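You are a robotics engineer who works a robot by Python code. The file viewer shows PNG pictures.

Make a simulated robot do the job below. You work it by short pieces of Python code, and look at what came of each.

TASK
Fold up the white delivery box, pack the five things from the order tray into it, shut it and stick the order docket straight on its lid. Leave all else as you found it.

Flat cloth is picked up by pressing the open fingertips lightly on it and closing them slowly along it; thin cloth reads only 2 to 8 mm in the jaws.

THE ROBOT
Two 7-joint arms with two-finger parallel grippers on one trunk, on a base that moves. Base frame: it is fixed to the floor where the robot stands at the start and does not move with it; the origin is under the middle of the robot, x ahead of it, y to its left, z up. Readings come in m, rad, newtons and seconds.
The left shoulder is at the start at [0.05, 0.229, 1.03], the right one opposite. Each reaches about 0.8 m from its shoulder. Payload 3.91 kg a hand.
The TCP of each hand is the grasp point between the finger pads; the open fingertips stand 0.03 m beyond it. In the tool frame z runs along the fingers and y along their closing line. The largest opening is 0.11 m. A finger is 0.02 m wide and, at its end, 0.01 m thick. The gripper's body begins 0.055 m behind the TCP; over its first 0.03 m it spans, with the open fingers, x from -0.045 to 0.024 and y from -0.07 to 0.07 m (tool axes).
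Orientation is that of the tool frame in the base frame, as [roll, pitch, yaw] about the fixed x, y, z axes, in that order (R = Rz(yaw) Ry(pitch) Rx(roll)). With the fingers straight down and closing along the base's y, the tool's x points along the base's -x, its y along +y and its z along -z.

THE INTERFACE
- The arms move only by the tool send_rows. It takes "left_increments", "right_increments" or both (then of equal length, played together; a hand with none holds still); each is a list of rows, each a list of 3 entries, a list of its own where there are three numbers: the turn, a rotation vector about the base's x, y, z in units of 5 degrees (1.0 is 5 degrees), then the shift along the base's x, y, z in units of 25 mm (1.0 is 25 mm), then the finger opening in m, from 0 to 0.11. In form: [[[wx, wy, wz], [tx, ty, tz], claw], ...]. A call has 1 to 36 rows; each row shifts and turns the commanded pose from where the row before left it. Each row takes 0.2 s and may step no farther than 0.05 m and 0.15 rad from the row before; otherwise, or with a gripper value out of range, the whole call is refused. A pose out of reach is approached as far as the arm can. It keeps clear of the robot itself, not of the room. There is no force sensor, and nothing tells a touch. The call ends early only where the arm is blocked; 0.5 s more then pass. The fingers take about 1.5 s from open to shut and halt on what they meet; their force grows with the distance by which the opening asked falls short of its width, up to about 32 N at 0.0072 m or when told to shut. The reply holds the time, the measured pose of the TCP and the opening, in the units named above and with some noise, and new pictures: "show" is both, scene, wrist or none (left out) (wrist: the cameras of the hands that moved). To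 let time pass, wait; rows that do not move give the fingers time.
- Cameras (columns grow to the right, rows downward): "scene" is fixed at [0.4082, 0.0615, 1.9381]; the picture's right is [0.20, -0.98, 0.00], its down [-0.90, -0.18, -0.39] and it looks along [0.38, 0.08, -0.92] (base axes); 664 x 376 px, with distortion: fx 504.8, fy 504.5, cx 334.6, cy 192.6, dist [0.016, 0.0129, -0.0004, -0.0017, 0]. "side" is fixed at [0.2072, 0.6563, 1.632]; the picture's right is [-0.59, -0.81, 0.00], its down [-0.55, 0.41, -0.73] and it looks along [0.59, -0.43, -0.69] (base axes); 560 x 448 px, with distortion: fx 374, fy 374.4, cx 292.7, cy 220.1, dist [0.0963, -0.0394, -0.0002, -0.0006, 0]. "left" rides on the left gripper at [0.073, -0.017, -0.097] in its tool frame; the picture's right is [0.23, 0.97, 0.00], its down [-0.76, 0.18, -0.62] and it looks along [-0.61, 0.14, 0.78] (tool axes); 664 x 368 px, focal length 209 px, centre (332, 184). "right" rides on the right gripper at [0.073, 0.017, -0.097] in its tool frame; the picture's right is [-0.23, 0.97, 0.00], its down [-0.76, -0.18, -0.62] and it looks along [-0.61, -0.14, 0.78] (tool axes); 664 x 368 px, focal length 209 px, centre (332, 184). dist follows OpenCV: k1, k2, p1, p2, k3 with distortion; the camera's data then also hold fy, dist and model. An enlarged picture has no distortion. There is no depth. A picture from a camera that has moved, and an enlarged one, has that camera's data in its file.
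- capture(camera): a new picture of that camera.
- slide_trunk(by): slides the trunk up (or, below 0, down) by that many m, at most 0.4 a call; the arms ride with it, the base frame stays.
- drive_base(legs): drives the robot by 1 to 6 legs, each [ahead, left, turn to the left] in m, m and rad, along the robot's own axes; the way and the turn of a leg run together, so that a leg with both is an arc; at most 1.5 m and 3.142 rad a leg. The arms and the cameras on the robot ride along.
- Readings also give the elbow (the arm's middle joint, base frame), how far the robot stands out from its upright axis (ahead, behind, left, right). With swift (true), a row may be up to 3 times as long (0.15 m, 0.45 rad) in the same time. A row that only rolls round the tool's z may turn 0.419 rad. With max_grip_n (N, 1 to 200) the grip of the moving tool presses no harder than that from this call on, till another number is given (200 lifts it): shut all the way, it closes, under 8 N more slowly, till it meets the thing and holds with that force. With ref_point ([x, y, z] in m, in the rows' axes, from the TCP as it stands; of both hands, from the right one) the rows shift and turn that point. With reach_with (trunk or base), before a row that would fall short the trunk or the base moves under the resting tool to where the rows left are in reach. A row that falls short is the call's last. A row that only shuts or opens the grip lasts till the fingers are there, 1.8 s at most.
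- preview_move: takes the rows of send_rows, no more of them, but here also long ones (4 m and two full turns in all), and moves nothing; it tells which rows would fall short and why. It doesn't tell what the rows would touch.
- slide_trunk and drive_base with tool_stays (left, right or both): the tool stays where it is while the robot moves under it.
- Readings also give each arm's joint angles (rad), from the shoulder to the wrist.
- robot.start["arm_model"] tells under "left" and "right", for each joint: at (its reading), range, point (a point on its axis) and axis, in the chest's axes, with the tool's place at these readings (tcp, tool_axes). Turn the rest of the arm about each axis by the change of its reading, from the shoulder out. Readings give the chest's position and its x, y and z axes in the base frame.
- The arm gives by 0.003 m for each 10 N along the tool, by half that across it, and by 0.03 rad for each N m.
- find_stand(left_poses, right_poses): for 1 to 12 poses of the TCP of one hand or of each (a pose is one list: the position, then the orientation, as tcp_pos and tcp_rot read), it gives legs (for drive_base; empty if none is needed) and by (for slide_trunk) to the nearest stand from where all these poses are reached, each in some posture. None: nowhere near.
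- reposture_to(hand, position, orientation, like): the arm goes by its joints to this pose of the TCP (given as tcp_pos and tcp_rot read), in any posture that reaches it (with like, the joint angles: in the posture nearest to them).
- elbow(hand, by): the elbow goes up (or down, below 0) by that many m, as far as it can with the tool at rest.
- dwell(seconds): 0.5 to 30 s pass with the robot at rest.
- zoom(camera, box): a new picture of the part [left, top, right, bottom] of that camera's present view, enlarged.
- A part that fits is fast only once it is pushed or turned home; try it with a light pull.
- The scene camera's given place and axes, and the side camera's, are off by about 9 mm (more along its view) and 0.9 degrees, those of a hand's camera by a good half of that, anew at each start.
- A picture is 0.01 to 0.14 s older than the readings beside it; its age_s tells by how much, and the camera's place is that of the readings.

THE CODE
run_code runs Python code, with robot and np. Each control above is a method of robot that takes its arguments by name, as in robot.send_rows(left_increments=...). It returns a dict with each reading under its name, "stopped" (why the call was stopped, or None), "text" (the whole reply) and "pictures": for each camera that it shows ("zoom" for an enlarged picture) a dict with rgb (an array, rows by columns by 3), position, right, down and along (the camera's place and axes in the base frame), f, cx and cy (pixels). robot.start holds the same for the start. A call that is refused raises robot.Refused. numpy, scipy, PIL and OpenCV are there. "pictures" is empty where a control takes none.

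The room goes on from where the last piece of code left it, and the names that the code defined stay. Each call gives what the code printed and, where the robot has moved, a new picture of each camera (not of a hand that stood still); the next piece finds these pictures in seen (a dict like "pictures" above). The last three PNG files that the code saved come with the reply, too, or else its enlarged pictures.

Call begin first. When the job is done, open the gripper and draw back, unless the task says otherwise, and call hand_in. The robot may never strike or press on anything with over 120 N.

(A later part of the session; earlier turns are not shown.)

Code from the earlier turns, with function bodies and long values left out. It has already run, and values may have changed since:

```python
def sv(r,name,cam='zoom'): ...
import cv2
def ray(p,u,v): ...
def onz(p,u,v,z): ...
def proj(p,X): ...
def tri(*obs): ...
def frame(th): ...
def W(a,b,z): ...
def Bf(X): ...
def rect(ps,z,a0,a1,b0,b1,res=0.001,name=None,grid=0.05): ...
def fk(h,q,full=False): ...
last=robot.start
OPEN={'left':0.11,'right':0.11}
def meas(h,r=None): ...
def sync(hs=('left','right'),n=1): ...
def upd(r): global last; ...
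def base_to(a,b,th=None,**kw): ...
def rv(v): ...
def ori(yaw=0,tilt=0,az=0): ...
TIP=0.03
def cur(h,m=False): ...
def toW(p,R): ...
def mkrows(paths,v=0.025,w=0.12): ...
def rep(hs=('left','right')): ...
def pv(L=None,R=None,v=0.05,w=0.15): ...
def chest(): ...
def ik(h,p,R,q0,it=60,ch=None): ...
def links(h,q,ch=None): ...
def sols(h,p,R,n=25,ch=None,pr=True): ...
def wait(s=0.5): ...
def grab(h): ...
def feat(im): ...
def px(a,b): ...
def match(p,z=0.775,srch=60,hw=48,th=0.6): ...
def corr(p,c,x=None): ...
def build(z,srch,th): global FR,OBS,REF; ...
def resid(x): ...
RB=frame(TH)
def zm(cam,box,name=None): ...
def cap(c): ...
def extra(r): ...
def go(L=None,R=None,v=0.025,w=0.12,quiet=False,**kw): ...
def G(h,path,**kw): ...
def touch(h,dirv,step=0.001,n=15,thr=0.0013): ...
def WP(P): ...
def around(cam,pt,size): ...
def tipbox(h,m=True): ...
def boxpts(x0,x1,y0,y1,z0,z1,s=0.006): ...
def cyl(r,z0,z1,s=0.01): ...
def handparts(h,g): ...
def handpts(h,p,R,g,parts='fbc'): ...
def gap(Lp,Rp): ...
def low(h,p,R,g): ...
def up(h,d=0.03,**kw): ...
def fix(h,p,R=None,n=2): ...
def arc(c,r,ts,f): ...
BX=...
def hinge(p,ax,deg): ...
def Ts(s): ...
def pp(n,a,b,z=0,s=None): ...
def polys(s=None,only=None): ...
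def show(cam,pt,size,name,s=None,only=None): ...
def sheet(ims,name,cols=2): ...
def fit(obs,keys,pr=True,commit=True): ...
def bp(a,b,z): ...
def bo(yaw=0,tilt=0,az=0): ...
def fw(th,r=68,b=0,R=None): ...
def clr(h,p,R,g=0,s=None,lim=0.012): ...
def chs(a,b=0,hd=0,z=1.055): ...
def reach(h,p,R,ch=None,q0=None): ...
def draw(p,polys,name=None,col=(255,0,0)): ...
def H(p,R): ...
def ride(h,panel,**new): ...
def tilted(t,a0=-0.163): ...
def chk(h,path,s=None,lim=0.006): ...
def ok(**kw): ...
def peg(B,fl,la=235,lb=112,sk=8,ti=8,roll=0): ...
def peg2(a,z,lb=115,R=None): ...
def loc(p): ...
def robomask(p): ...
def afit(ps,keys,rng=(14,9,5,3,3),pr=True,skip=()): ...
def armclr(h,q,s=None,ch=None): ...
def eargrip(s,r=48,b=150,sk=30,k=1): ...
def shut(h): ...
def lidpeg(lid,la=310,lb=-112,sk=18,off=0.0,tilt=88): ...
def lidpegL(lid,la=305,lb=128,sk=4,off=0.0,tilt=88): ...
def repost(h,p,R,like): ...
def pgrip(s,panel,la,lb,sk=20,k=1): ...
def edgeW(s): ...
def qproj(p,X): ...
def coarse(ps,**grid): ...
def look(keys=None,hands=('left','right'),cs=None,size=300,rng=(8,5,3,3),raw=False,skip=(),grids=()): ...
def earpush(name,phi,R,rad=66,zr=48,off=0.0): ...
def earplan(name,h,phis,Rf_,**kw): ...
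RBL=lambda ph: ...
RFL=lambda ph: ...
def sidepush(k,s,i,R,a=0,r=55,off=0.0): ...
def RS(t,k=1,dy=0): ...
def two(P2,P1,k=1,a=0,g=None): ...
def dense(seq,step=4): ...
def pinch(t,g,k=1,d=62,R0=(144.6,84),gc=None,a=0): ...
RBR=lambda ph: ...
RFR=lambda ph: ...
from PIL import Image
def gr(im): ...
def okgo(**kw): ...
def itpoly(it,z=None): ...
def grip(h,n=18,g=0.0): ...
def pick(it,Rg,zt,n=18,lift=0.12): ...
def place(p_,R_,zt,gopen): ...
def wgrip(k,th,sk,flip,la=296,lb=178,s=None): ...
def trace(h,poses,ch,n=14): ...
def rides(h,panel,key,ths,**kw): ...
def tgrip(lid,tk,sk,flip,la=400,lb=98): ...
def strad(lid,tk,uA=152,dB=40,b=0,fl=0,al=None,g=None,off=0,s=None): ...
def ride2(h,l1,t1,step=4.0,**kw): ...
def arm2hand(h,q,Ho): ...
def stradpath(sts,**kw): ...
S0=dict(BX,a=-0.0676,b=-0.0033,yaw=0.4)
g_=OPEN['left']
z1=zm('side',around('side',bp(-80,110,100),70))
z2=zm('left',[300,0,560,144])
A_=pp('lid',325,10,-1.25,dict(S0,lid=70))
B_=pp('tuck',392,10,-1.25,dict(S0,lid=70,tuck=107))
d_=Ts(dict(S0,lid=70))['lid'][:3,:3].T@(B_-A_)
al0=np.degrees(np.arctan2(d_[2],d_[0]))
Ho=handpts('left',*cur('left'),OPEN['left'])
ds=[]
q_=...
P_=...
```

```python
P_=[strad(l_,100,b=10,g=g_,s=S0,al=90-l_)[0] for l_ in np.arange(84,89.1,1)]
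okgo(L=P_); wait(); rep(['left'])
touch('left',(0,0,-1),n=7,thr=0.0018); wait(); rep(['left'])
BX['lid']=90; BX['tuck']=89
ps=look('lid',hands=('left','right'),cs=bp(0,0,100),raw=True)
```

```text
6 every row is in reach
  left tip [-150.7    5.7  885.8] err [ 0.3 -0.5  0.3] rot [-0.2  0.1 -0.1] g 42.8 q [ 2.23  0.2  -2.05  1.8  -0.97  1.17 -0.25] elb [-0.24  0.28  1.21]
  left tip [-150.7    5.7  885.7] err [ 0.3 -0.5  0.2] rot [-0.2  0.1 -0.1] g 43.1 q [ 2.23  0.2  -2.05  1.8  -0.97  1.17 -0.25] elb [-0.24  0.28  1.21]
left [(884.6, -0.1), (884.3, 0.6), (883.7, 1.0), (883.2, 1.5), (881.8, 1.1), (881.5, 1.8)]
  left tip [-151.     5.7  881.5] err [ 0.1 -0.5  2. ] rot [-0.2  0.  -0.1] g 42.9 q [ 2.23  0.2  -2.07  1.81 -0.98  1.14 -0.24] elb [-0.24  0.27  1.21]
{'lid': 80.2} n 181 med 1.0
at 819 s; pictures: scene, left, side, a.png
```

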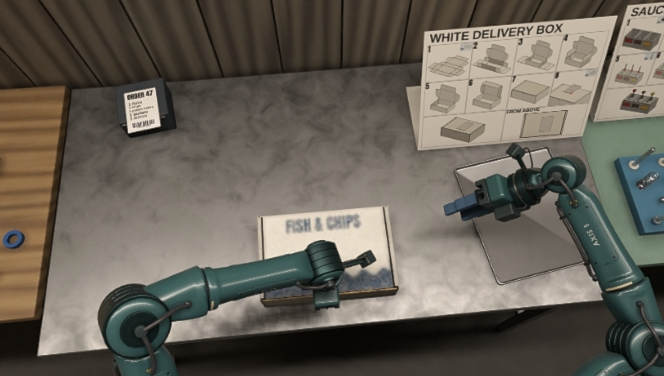

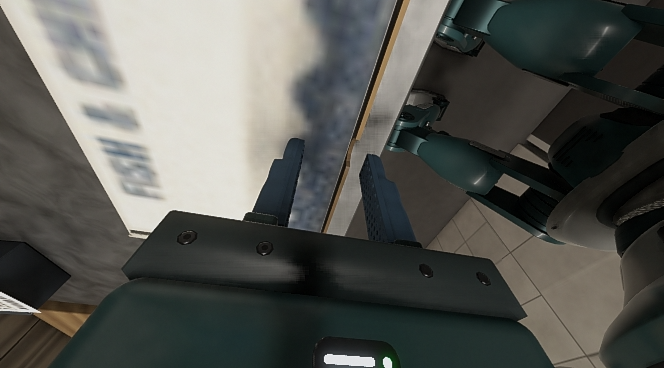

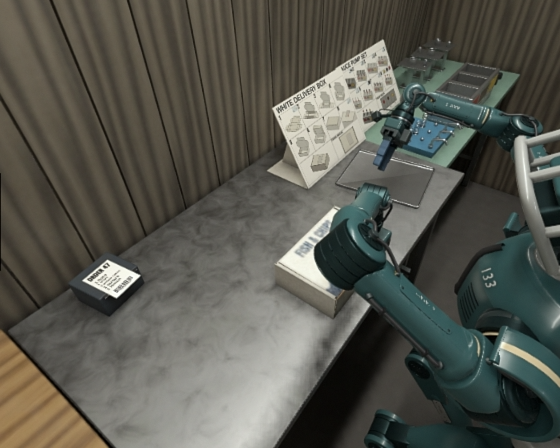

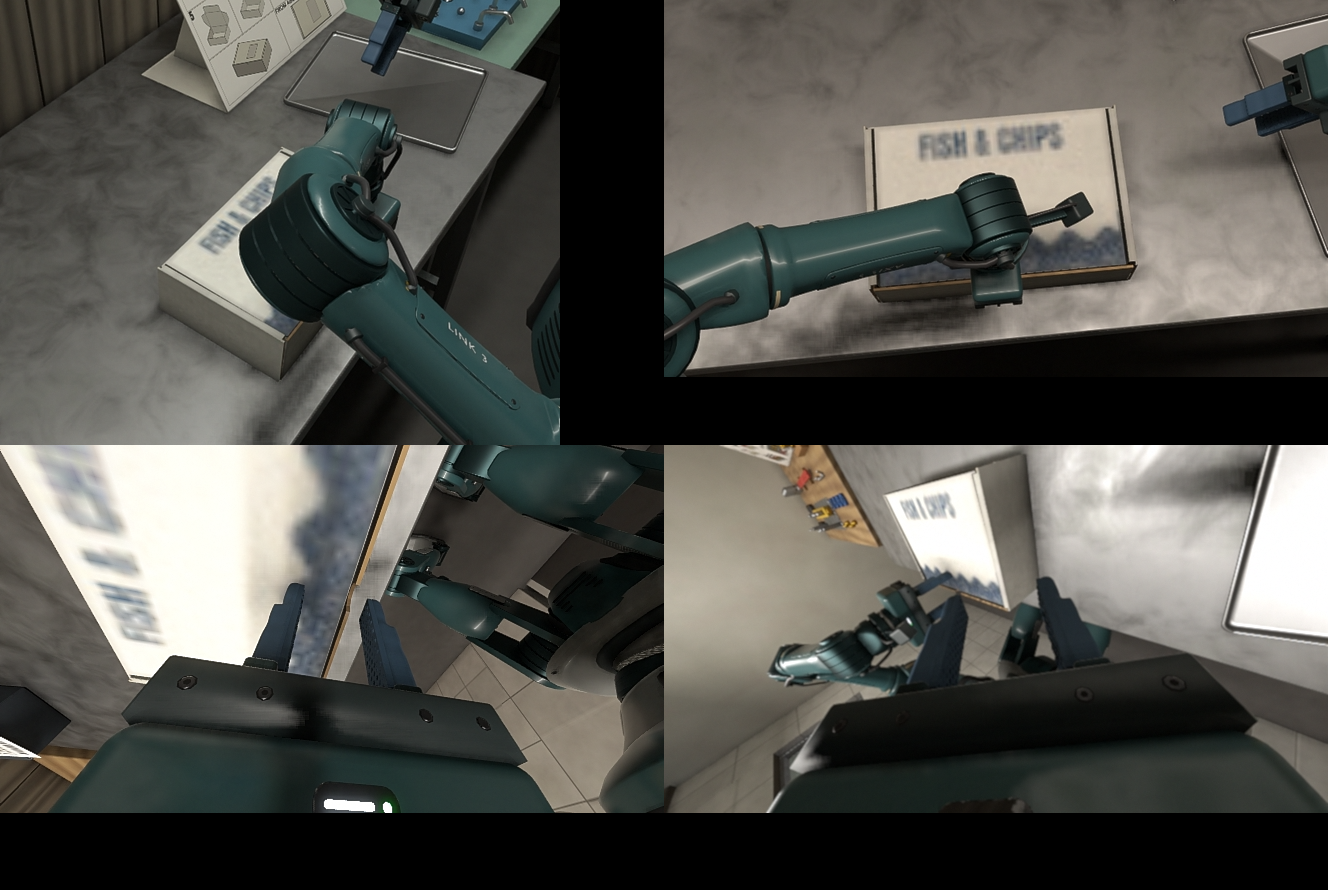

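```python
BX['lid']=90; BX['tuck']=89
up('left',0.014,v=0.002); up('left',0.06,v=0.015)
okgo(L=[((-0.12,0.30,1.0),ori(80,20,-20),0.04)]); wait(2)
z1=zm('side',around('side',bp(0,0,60),150)); z2=zm('scene',around('scene',bp(0,0,80),180)); z3=zm('right',[200,0,480,155+20]); 
z4=zm('side',around('side',bp(-70,120,80),60))
sheet([z1['rgb'],z2['rgb'],z4['rgb'],z3['rgb']],'a.png')
```

```text
left tip [-151.3    5.2  894.4] err [-0.3 -0.9  0.9] rot [-0.2  0.3 -0.1] g 42.9 q [ 2.24  0.2  -2.05  1.8  -0.96  1.18 -0.25] elb [-0.24  0.28  1.22]
  left tip [-152.2    5.8  953.6] err [-1.2 -0.3  0.1] rot [-0.2  0.1 -0.1] g 42.9 q [ 2.31  0.23 -1.96  1.73 -0.88  1.32 -0.3 ] elb [-0.26  0.28  1.24]
6 every row is in reach
  left tip [-120.2  300.7 1001.6] err [-0.2  0.7  1.6] rot [ 0.1  0.  -0.1] g 40.8 q [ 2.57  1.22 -2.12  2.02 -1.25  1.48 -0.99] elb [-0.41  0.51  1.13]
at 827 s; pictures: scene, left, side, a.png
```

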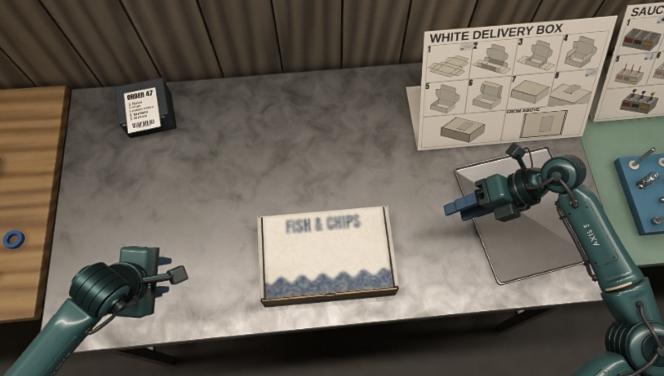

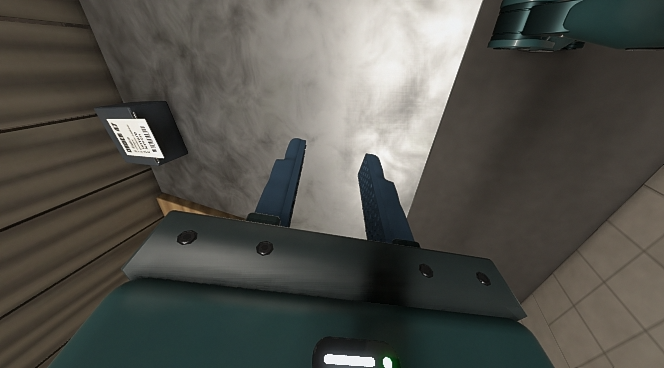

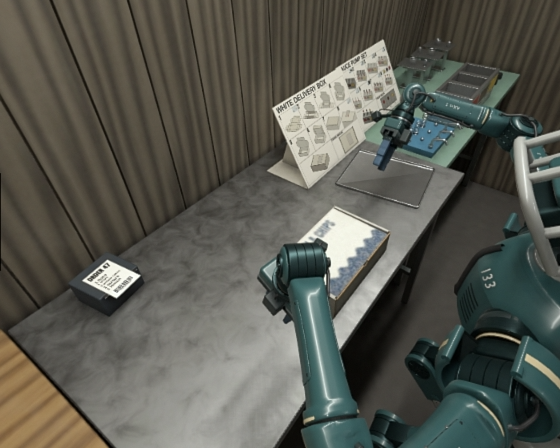

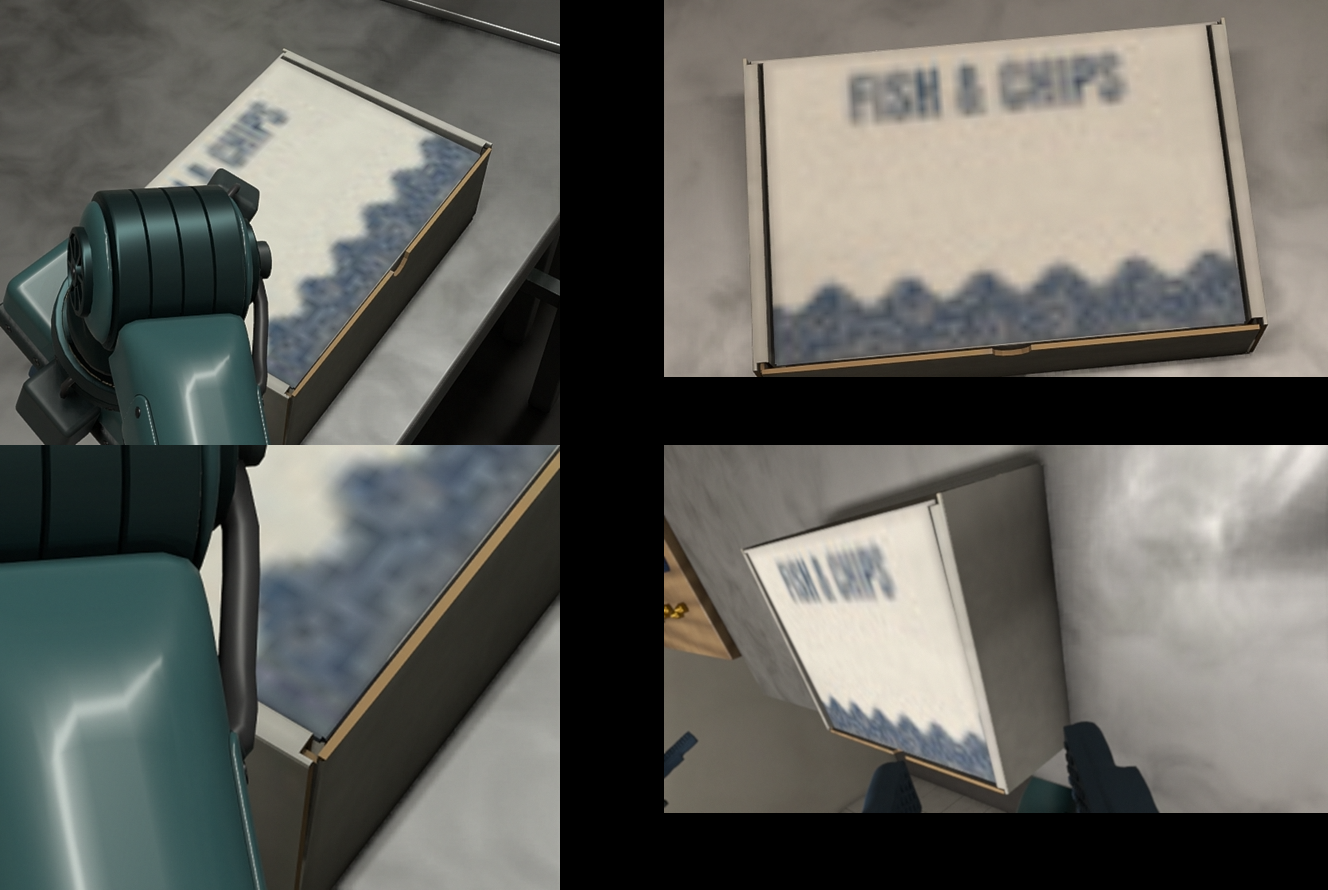

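```python
z1=zm('scene',[505,104,585,104+80*376/664],'a.png')
z2=zm('scene',[95,70,215,70+120*376/664]); z3=zm('side',[55,245,155,245+80]); z4=zm('left',[60,85,220,85+160*368/664])
sheet([z2['rgb'],z3['rgb'],z4['rgb']],'b.png')
```

```text
at 827 s; pictures: a.png, b.png
```

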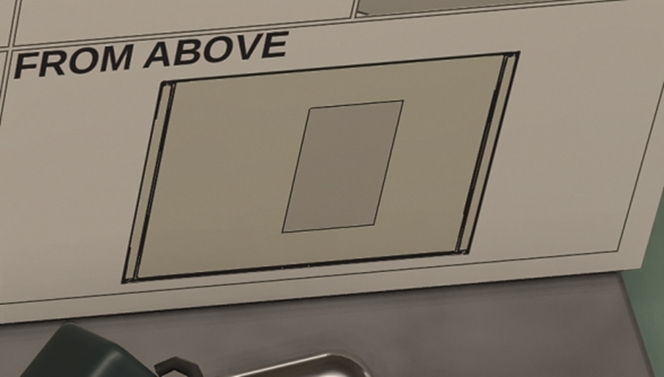

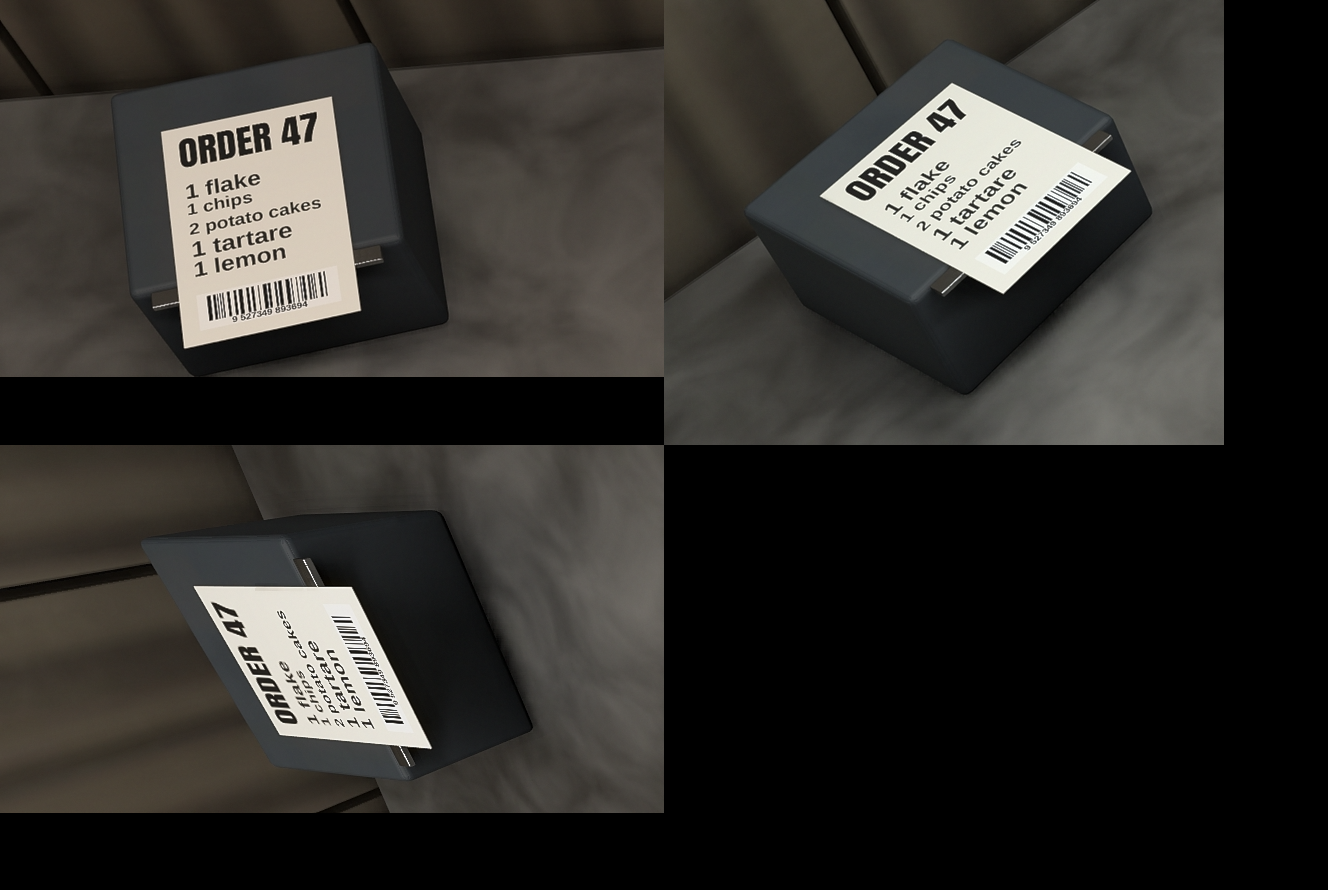

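```python
Hm=cv2.getPerspectiveTransform(np.float32([[161,83],[520,52],[468,253],[122,283]]),np.float32([[92,144],[92,-144],[-93,-144],[-93,144]]))
dk=cv2.perspectiveTransform(np.float32([[[310,108],[404,100],[374,225],[282,233]]]),Hm)[0]; print(dk,dk.mean(0))
obs={'TL':((161,131),(156,195),(279,290)),'TR':((332,96),(287,83),(194,141)),'BR':((360,311),(467,171),(353,142)),'BL':((183,349),(339,294),(431,303))}
DK={}
for n,(o1,o2,o3) in obs.items():
    X_,r_=tri((z2,*o1),(z3,*o2),(z4,*o3)); DK[n]=Bf(X_); print(n,np.round(DK[n]*1000,1),np.round(np.array(r_)*1000,1), np.round(Bf(tri((z2,*o1),(z3,*o2))[0])*1000,1))
for n,(o1,o2) in {'pBL':((113,95),(81,210)),'pBR':((373,43),(284,40)),'pFR':((402,240),(446,118)),'pFL':((130,296),(249,303)),'barL':((153,308),(279,297)),'barR':((383,263),(447,140))}.items():
    X_,r_=tri((z2,*o1),(z3,*o2)); DK[n]=Bf(X_); print(n,np.round(DK[n]*1000,1),np.round(np.array(r_)*1000,1))
print(np.linalg.norm(DK['TL']-DK['BL']),np.linalg.norm(DK['TL']-DK['TR']),np.degrees(np.arctan2(*(DK['TL']+DK['TR']-DK['BL']-DK['BR'])[[1,0]])))
```

```text
[[ 57.4156  17.6049]
 [ 57.302  -58.3656]
 [-57.932  -58.3494]
 [-57.96    17.7042]] [ -0.2936 -20.3515]
TL [378.4 454.6 875.5] [0.9 0.9 1.7] [378.7 453.9 876. ]
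TR [391.  380.1 874.3] [0.8 0.9 1.6] [391.2 379.4 874.8]
BR [277.8 362.7 874.7] [0.6 1.  1.6] [277.7 362.1 875.7]
BL [265.7 437.4 875.3] [0.6 0.7 1.2] [265.8 436.9 875.9]
pBL [402.3 478.  872.4] [0.7 0.7]
pBR [420.3 363.1 871.8] [0.3 0.3]
pFR [315.1 346.8 871.5] [0.3 0.3]
pFL [295.5 462.3 873.6] [0.6 0.6]
barL [289.3 452.5 872.2] [0.6 0.6]
barR [304.1 354.7 871.3] [0.2 0.2]
0.11406545247861265 0.07557340668472 8.711201481530686
at 827 s; pictures: none, as the robot has not moved
```

```python
def hp(az,pitch,side):
    "fingers toward azimuth az, pitched down; closing line in the vertical plane; camera to the left (side 1) or right (-1)"
    a_,t_=np.radians(az),np.radians(pitch); z=np.array([np.cos(a_)*np.cos(t_),np.sin(a_)*np.cos(t_),-np.sin(t_)]); x_=side*np.array([-np.sin(a_),np.cos(a_),0])
    return np.c_[x_,np.cross(z,x_),z]
EN=(DK['BL']+DK['BR'])/2; EU=np.array([np.cos(np.radians(8.7)),np.sin(np.radians(8.7)),0])
for side in (1,-1):
    for base in((-0.53,0.10),(-0.53,0.16)):
        Ps=[(EN-0.10*EU+[0,0,0.03],hp(8.7,5,side)),(EN-0.03*EU,hp(8.7,5,side)),(EN+0.02*EU,hp(8.7,5,side)),(EN+0.02*EU+[0,0,0.05],hp(8.7,5,side))]
        ch=chs(*base,0,1.03); m_,qs=trace('left',Ps,ch,n=8); print(side,base,'%.2f'%m_,np.round(qs[2],2),armclr('left',qs[2],ch=ch),low('left',*Ps[2],0.01))
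    for base in((-0.66,-0.05),(-0.68,-0.12)):
        Ps=[(bp(-37,-20,140),hp(0,10,side)),(bp(-37,-20,95),hp(0,10,side)),(bp(-80,-20,100),hp(0,10,side))]
        ch=chs(*base,0,1.03); m_,qs=trace('left',Ps,ch,n=8); print(side,base,'%.2f'%m_,np.round(qs[1],2),armclr('left',qs[1],ch=ch),clr('left',*Ps[1],0.0))
print(last['left_joint angles'],np.round(cur('left')[1],2))
```

```text
1 (-0.53, 0.1) -0.49 [ 1.67  0.24 -2.57  0.73 -2.86  0.53 -2.41] arm-box 178 arm-table 74 0.012177623985970776
1 (-0.53, 0.16) -0.30 [ 1.68  0.16 -2.57  0.8  -2.86  0.64 -2.38] arm-box 183 arm-table 65 0.012177623985970776
1 (-0.66, -0.05) 0.34 [ 0.94  0.34 -1.26  1.99 -0.34 -1.53 -0.3 ] arm-box 126 arm-table 103 {'f:F': 6, 'f:lid': 4, 'f:tuck': 8}
1 (-0.68, -0.12) 0.00 [ 2.14  0.14 -2.56  2.06 -2.85  1.36 -2.16] arm-box 126 arm-table 132 {'f:F': 6, 'f:lid': 4, 'f:tuck': 8}
-1 (-0.53, 0.1) 0.00 [ 1.33  0.49 -1.56  0.85 -0.3  -0.53 -2.85] arm-box 194 arm-table 53 0.012177623985970776
-1 (-0.53, 0.16) 0.01 [ 1.36  0.39 -1.64  0.86 -0.23 -0.64 -2.86] arm-box 194 arm-table 53 0.012177623985970776
-1 (-0.66, -0.05) 0.06 [ 1.52  0.35 -1.85  1.99  0.03 -1.62 -2.88] arm-box 126 arm-table 132 {'f:F': 6, 'f:lid': 4, 'f:tuck': 8}
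-1 (-0.68, -0.12) 0.04 [ 1.53  0.58 -1.86  2.06 -0.03 -1.46 -2.9 ] arm-box 126 arm-table 132 {'f:F': 6, 'f:lid': 4, 'f:tuck': 8}
[2.571, 1.215, -2.119, 2.018, -1.248, 1.482, -0.986] [[-0.18 -0.93  0.32]
 [-0.98  0.15 -0.12]
 [ 0.06 -0.34 -0.94]]
at 827 s; pictures: none, as the robot has not moved
```

```python
ch=chs(-0.53,0.12,0,1.03); q_=np.array([1.33,0.49,-1.56,0.85,-0.3,-0.53,0.29])
for w_ in [(EN+0.02*EU,hp(8.7,5,1)),(EN-0.10*EU+[0,0,0.03],hp(8.7,5,1)),((0.12,0.40,1.02),hp(8.7,5,1))]:
    print(reach('left',*w_,ch,q_)); q_=ik('left',*w_,q_,ch=ch,it=150)[0]
okgo(L=[((-0.08,0.30,1.04),)],R=[((-0.10,-0.33,1.01),)])
base_to(-0.532,0.12); wait(); sync()
repost('left',(0.12,0.40,1.02),hp(8.7,5,1),q_)
```

```text
('e 0 m 0.82', array([ 1.33,  0.46, -1.57,  0.86, -0.28, -0.57,  0.27]), array([-0.2 ,  0.47,  0.96]))
('e 0 m 0.89', array([ 1.34,  0.8 , -1.58,  1.62, -0.18, -0.98,  0.14]), array([-0.26,  0.56,  0.98]))
('e 0 m 0.60', array([ 1.55,  0.98, -1.52,  1.91,  0.12, -1.09, -0.09]), array([-0.29,  0.6 ,  1.03]))
2 every row is in reach
  left tip [ -79.2  299.9 1041.4] err [ 0.8 -0.1  1.4] rot [ 0.1  0.3 -0. ] g 40.8 q [ 2.53  1.07 -2.07  1.79 -1.18  1.5  -1.08] elb [-0.38  0.49  1.16]
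  right tip [ -98.1 -330.9 1010.8] err [ 1.9 -0.9  0.8] rot [-0.4 -0.1 -0.2] g 49.5 q [ 1.94  1.25 -1.62  1.42 -0.73  1.67  0.35] elb [-0.38 -0.51  1.07]
base [-0.5294  0.1148  0.    ] -0.3247355343822981
[]
  left tip [ 120.4  400.1 1020.8] err [0. 0. 0.] rot [0. 0. 0.] g 40.8 q [ 1.65  1.   -1.64  1.92  0.13 -1.08 -0.03] elb [-0.29  0.6   1.04]
at 835 s; pictures: scene, right, left, side
```

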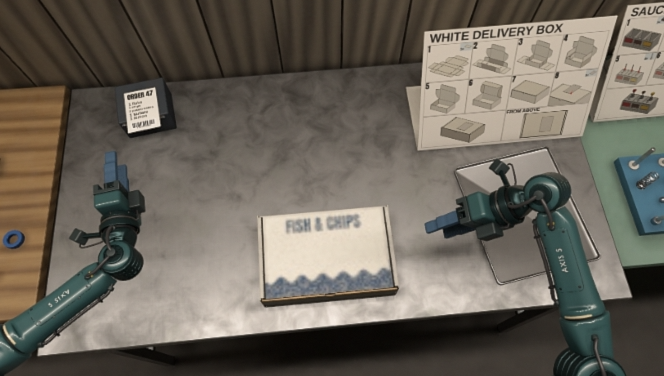

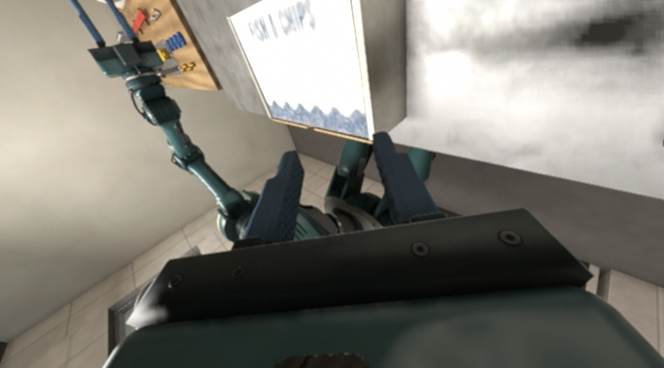

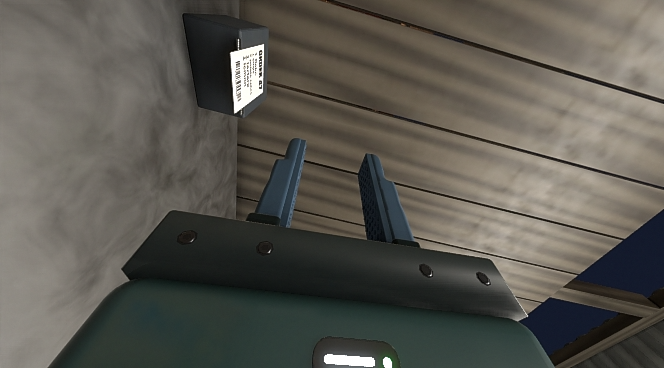

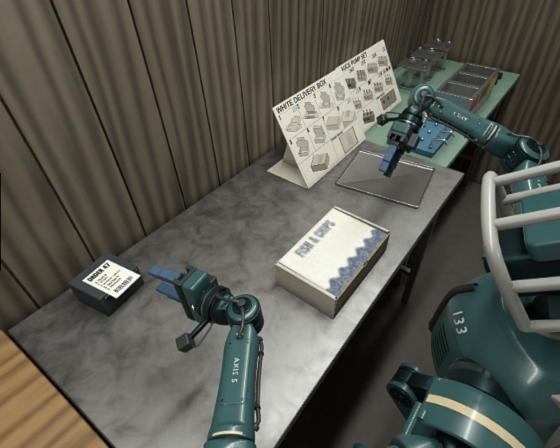

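```python
RDk=hp(8.7,5,1)
okgo(L=[(EN-0.04*EU+[0,0,0.03],RDk,0.024)]); wait()
okgo(L=[(EN-0.012*EU+[0,0,0.003],RDk,0.024)],v=0.008); wait(); fix('left',EN-0.012*EU+[0,0,0.002],RDk); wait(); rep(['left'])
DP=[np.array([DK[k_] for k_ in('TL','TR','BR','BL')])]
z4=zm('left',[230,40,430,40+200*368/664+40]); z3=zm('side',[55,235,195,235+112]); z2=zm('scene',[80,70,240,70+160*376/664])
sheet([z4['rgb'],draw(z4,DP),z3['rgb'],draw(z2,DP)],'a.png')
```

```text
4 every row is in reach
  left tip [231.9 392.7 904.2] err [-0.2 -1.3 -0.8] rot [-0.1  0.   0.1] g 23.9 q [ 1.4   0.68 -1.63  1.33 -0.15 -0.82  0.18] elb [-0.23  0.53  0.98]
1 every row is in reach
  left tip [260.2 397.4 876.6] err [ 0.4 -0.8 -1.4] rot [-0.1  0.2  0. ] g 23.9 q [ 1.35  0.59 -1.61  1.12 -0.23 -0.71  0.25] elb [-0.21  0.5   0.97]
  left tip [258.8 397.2 877.3] err [-1.1  0.3 -0.9] rot [-0.1  0.3  0.4] g 23.9 q [ 1.34  0.58 -1.63  1.12 -0.25 -0.72  0.28] elb [-0.22  0.5   0.97]
at 841 s; pictures: scene, left, side, a.png
```

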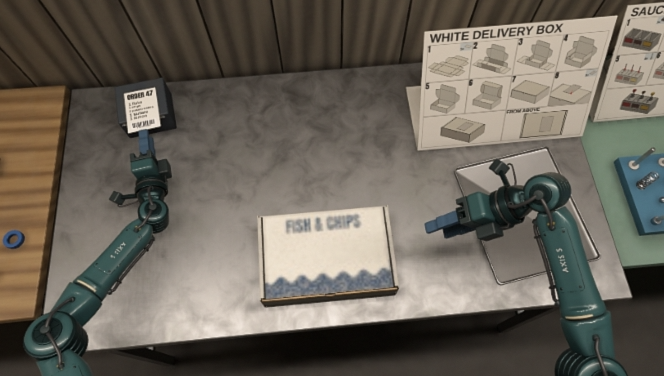

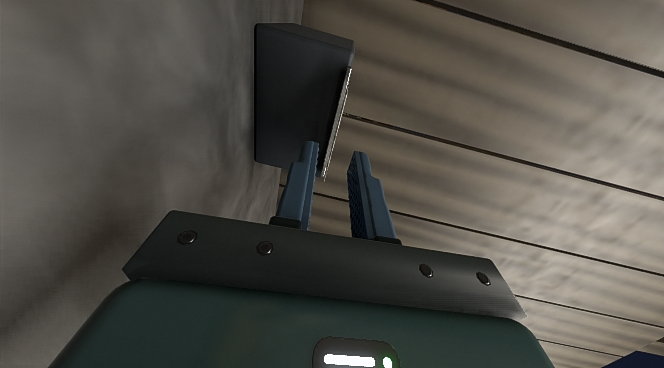

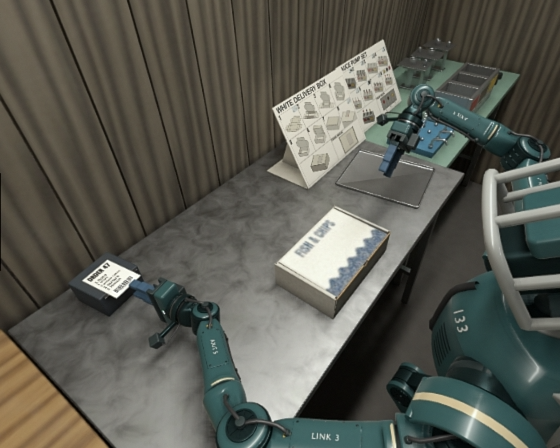

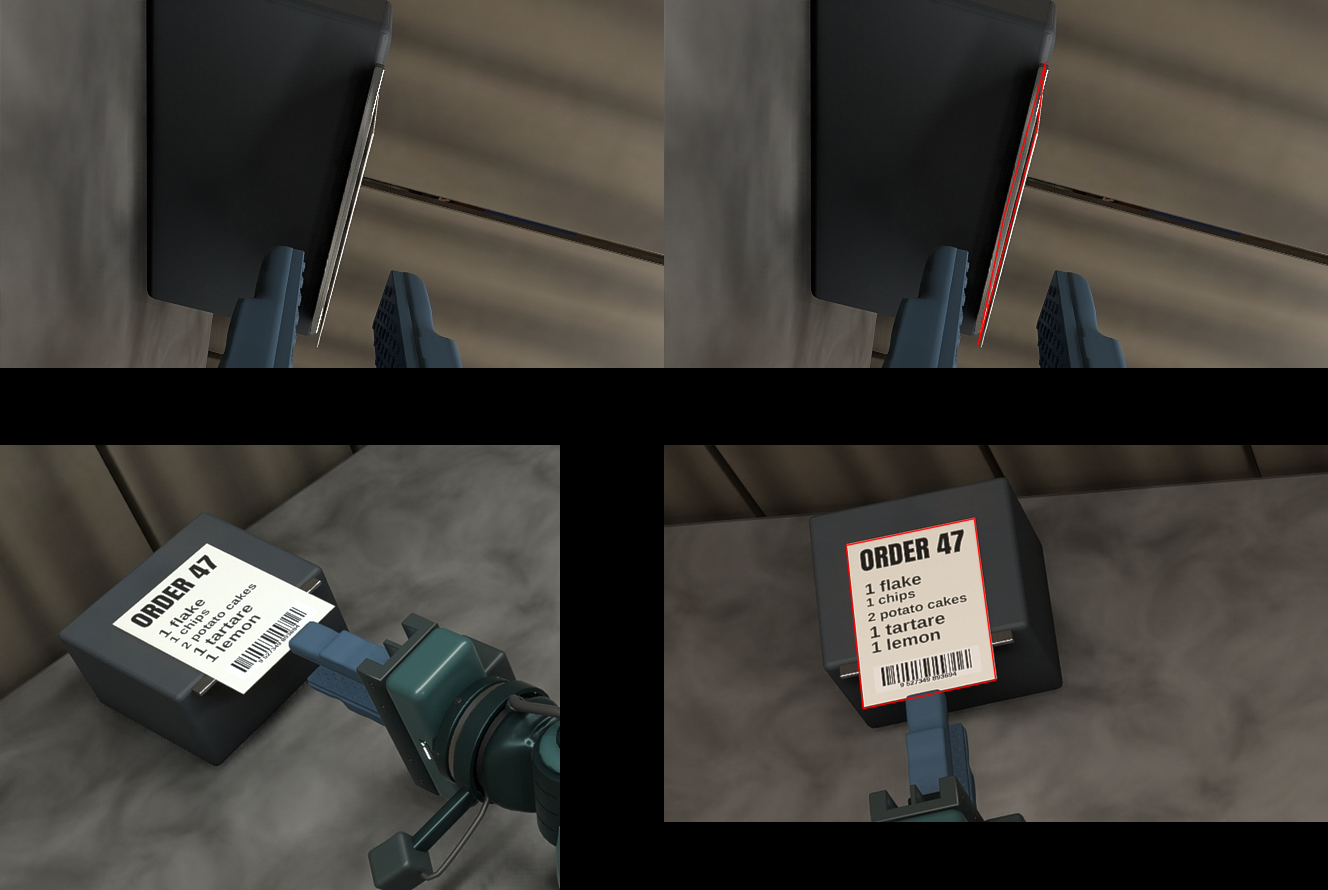

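```python
RDk=hp(8.7,3,1); pk=EN+0.019*EU+[0,0,0.0018]; print(low('left',pk,RDk,0.02))
okgo(L=[(EN-0.005*EU+[0,0,0.003],RDk,0.016)],v=0.008); wait(); fix('left',EN-0.005*EU+[0,0,0.0025],RDk)
go(L=[(cur('left')[0]+0.022*EU+[0,0,-0.0005],)],v=0.005); wait(); fix('left',pk,RDk,n=1); wait(); rep(['left'])
shut('left'); wait(); rep(['left']); GP=cur('left',True)
z4=zm('left',[230,40,430,40+200*368/664+40]); z3=zm('side',[55,235,195,235+112])
go(L=[(cur('left')[0]+[0,0,0.008],)],v=0.002); wait(); rep(['left'])
z5=zm('left',[230,40,430,40+200*368/664+40]); z6=zm('side',[55,235,195,235+112])
sheet([z4['rgb'],z5['rgb'],z3['rgb'],z6['rgb']],'a.png')
```

```text
0.010847503566672079
1 every row is in reach
  left tip [265.3 400.2 877.8] err [-1.5  0.9 -0.2] rot [-0.2  0.3  0.1] g 15.8 q [ 1.33  0.56 -1.62  1.06 -0.31 -0.69  0.33] elb [-0.21  0.49  0.96]
  left tip [289.1 403.2 877.2] err [-0.5  0.9 -0.9] rot [-0.2  0.3  0.2] g 15.8 q [ 1.33  0.48 -1.6   0.88 -0.34 -0.6   0.35] elb [-0.2   0.47  0.96]
  left tip [289.7 403.3 876. ] err [-1.3  1.  -1.5] rot [-0.1  0.1  0.3] g 15.8 q [ 1.32  0.47 -1.6   0.86 -0.37 -0.6   0.37] elb [-0.2   0.47  0.96]
left grip 0.0
  left tip [289.9 403.3 875.8] err [-1.   1.  -1.8] rot [-0.1 -0.3  0.4] g 0.0 q [ 1.32  0.46 -1.59  0.86 -0.39 -0.6   0.39] elb [-0.2   0.47  0.96]
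  left tip [291.7 401.4 886. ] err [ 0.7 -0.9  0.5] rot [0.  0.1 0.4] g 0.0 q [ 1.34  0.47 -1.59  0.87 -0.34 -0.6   0.34] elb [-0.2   0.47  0.97]
  left tip [291.7 401.5 886. ] err [ 0.7 -0.8  0.5] rot [-0.1  0.1  0.4] g 0.0 q [ 1.34  0.47 -1.59  0.87 -0.34 -0.6   0.35] elb [-0.2   0.47  0.97]
at 851 s; pictures: scene, left, side, a.png
```

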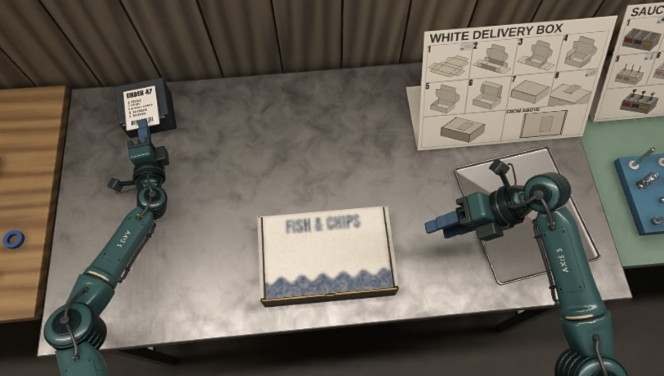

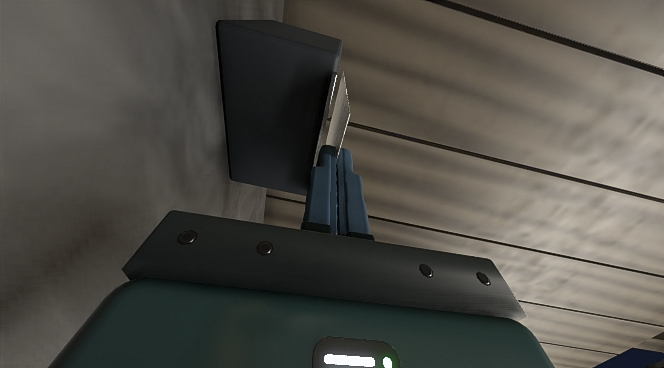

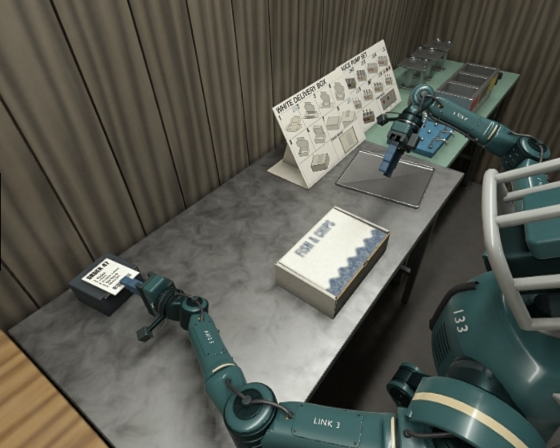

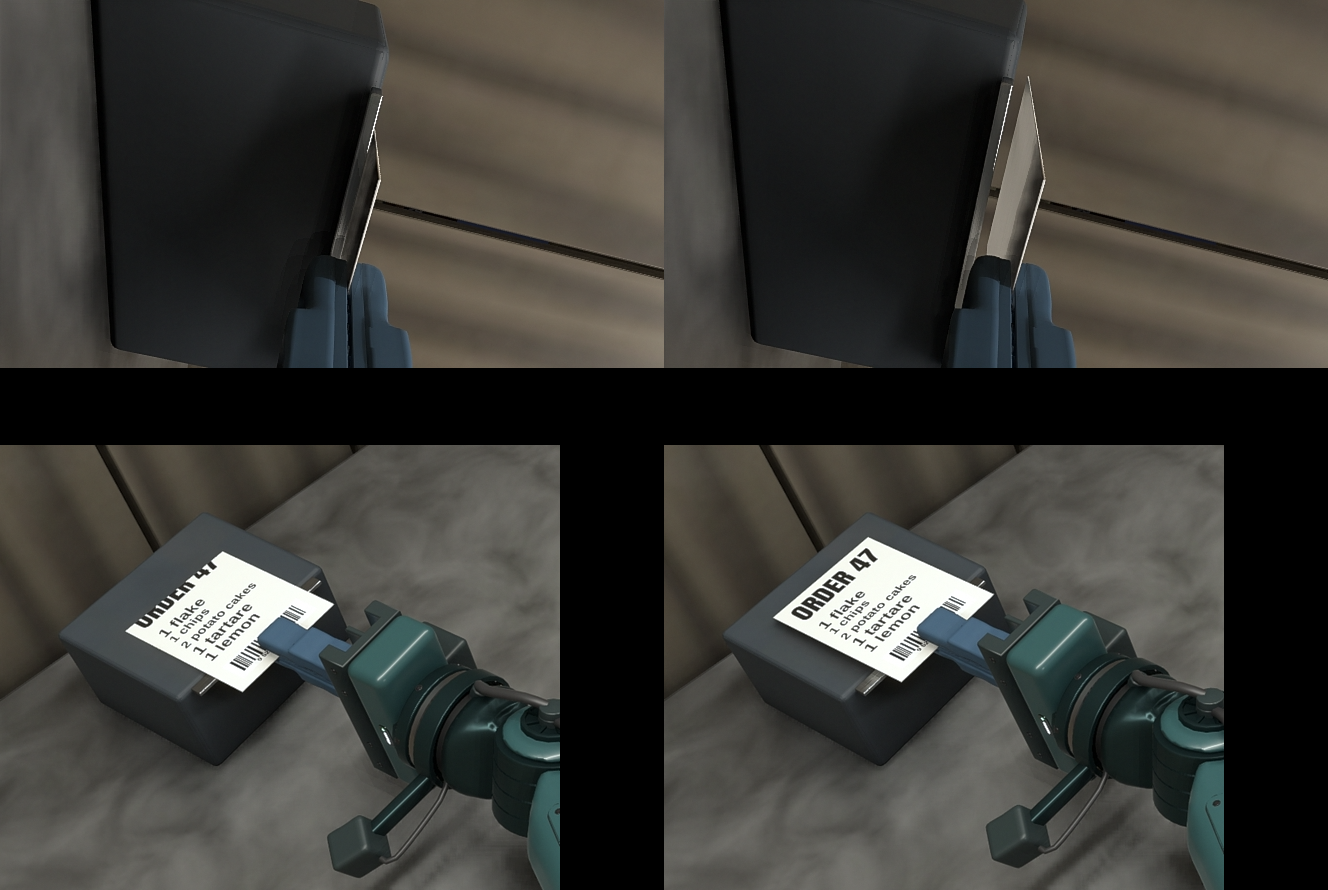

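```python
go(L=[(cur('left')[0]+[0,0,0.04],)],v=0.01)
okgo(L=[((0.14,0.34,1.0),hp(0,5,1))],v=0.02)
base_to(-0.66,-0.05); wait(); sync(); rep()
P_=[(bp(-38,-20,175),hp(0,5,1)),(bp(-38,-20,130),hp(0,5,1))]
chk('left',P_); print(ok(L=P_+[(bp(-38,-20,96),hp(0,8,1))]))
okgo(L=P_,v=0.02); wait(); fix('left',bp(-38,-20,130),hp(0,5,1)); wait(); rep(['left'])
z2=zm('scene',around('scene',bp(0,0,100),190),'a.png'); z3=zm('side',around('side',bp(0,0,100),150),'b.png'); z4=zm('left',[230,40,430,40+200*368/664+40],'c.png')
```

```text
left tip [290.4 402.1 923.8] err [-0.5 -0.2 -1.7] rot [0.  0.2 0.4] g 0.0 q [ 1.4   0.51 -1.59  0.95 -0.22 -0.61  0.22] elb [-0.2   0.48  0.99]
4 every row is in reach
  left tip [ 139.7  340.3 1000. ] err [-0.3  0.3  0. ] rot [0.1 0.5 0.3] g 0.0 q [ 1.6   0.89 -1.64  1.85  0.08 -0.97 -0.01] elb [-0.27  0.58  1.03]
base [-0.6651 -0.048   0.    ] -0.4393270934084628
  left tip [  7.4 172.8 998.3] err [0. 0. 0.] rot [0. 0. 0.] g 0.0 q [ 1.6   0.89 -1.64  1.85  0.08 -0.97 -0.01] elb [-0.4   0.41  1.03]
  right tip [-220.1 -381.1 1010. ] err [0. 0. 0.] rot [0. 0. 0.] g 49.5 q [ 1.94  1.25 -1.62  1.42 -0.73  1.68  0.35] elb [-0.5  -0.56  1.07]
  chk 15 []
7 every row is in reach
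True
6 every row is in reach
  left tip [-107.9  -23.9  930.7] err [-1.4 -0.4  0.2] rot [-0.1 -0.1 -0.3] g 0.0 q [ 1.44  0.38 -1.72  2.02 -0.1  -1.66  0.13] elb [-0.32  0.28  0.99]
  left tip [-107.5  -22.9  930.3] err [-0.4 -0.4 -0.8] rot [ 0.1  0.1 -0.2] g 0.0 q [ 1.44  0.38 -1.72  2.02 -0.09 -1.65  0.13] elb [-0.32  0.27  0.99]
at 863 s; pictures: scene, right, left, side, a.png, b.png, c.png
```

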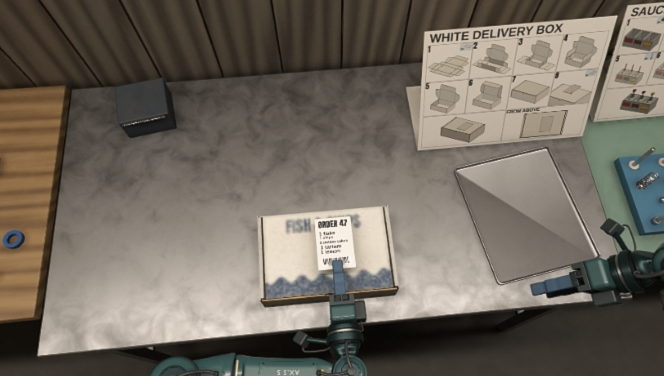

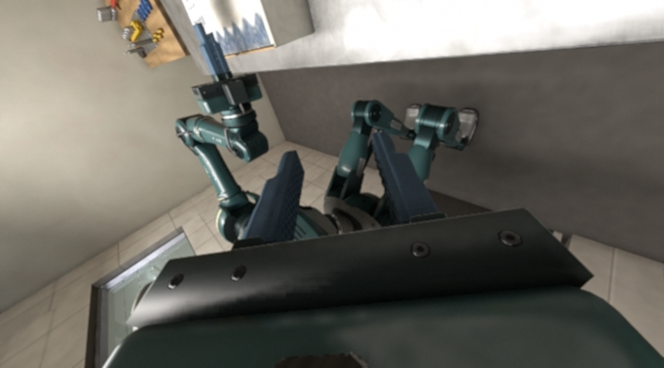

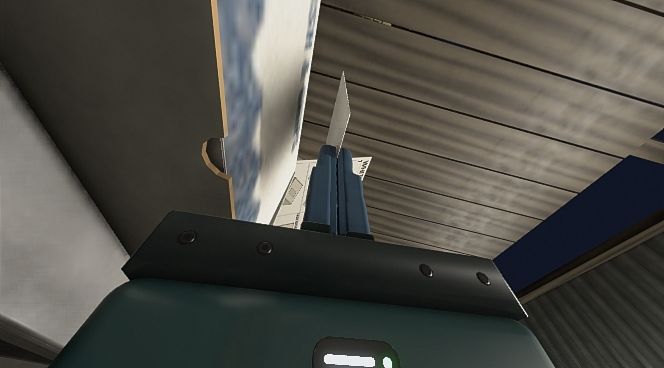

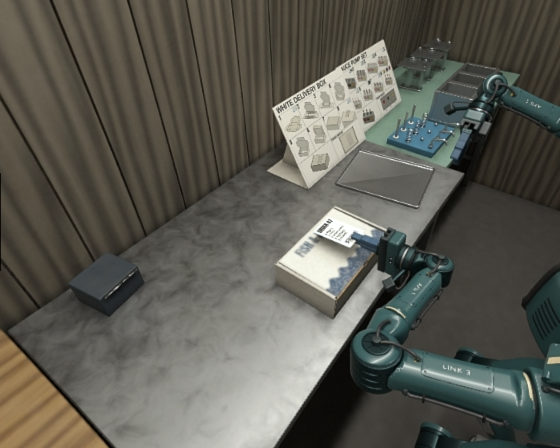

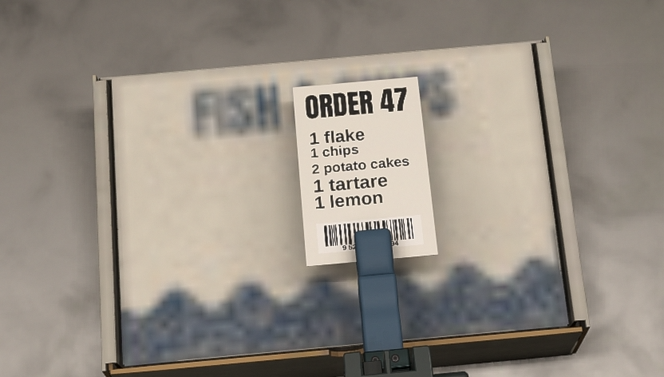

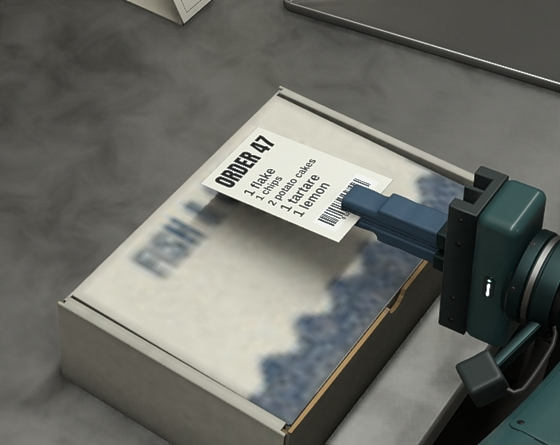

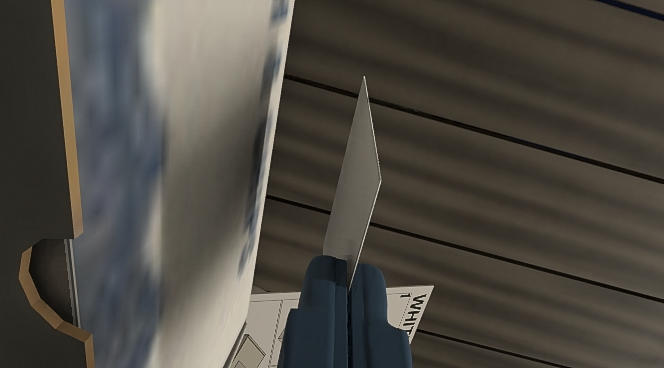

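```python
def sub(p,pts,w=4):
    g=cv2.cvtColor(p['rgb'],cv2.COLOR_RGB2GRAY); return cv2.cornerSubPix(g,np.float32(pts).reshape(-1,1,2),(w,w),(-1,-1),(3,30,0.01))[:,0]
s2=sub(z2,[(293,87),(418,76),(439,255),(306,266)]); s3=sub(z3,[(201,185),(264,126),(392,182),(339,242)]); print(s2,s3)
DC=np.array([Bf(tri((z2,*a_),(z3,*b_))[0]) for a_,b_ in zip(s2,s3)]); print(np.round([loc(c_) for c_ in DC],1))
pm,Rm=cur('left',True); print('in hand',np.round((DC-pm)@Rm*1000,1))
for n,(o1,o2) in {'BL':((94,76),(59,303)),'BR':((549,38),(280,87)),'FL':((103,372),(288,437))}.items():
    X_,r_=tri((z2,*o1),(z3,*o2)); print(n,np.round(loc(Bf(X_)),1),np.round(np.array(r_)*1000,1))
r1=rect(z2,0.8855,-0.18,0.04,-0.16,0.15,0.0004); r2=rect(z3,0.8855,-0.18,0.04,-0.16,0.15,0.0004)
Image.fromarray(np.hstack([r1,r2])).save('a.png'); print(BX)
```

```text
[[292.5121  86.6688]
 [416.7787  75.9159]
 [437.4006 254.1053]
 [306.2632 265.5395]] [[200.9249 183.4056]
 [264.     126.    ]
 [392.249  179.3295]
 [337.9138 242.1444]]
[[ 59.6  18.6 121.3]
 [ 56.2 -56.7 125. ]
 [-53.4 -56.2 131.7]
 [-53.1  19.2 131.7]]
in hand [[ 38.4   0.6  98.8]
 [-36.9   4.1  95.4]
 [-36.9   0.7 -14.3]
 [ 38.5   0.4 -14.4]]
BL [ 92.5 142.4  83.6] [0.2 0.2]
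BR [  91.8 -145.    82.6] [0.3 0.3]
FL [-93.9 143.2  84.4] [0.8 0.8]
{'a': -0.0685, 'b': -0.0035, 'yaw': 0, 'F': 87.55088270605754, 'B': 90.68858151063723, 'lid': 90, 'tuck': 89, 'wL': 90.51498516921149, 'wR': 92.50139541268088, 'eFL': 90, 'eFR': 90, 'eBL': 90, 'eBR': 90, 'sL': 88.51173005864607, 'sR': 90.60762857338781, 'iL': 180, 'iR': 180, 'pitch': 0, 'roll': 0, 'z': 0}
at 863 s; pictures: a.png
```

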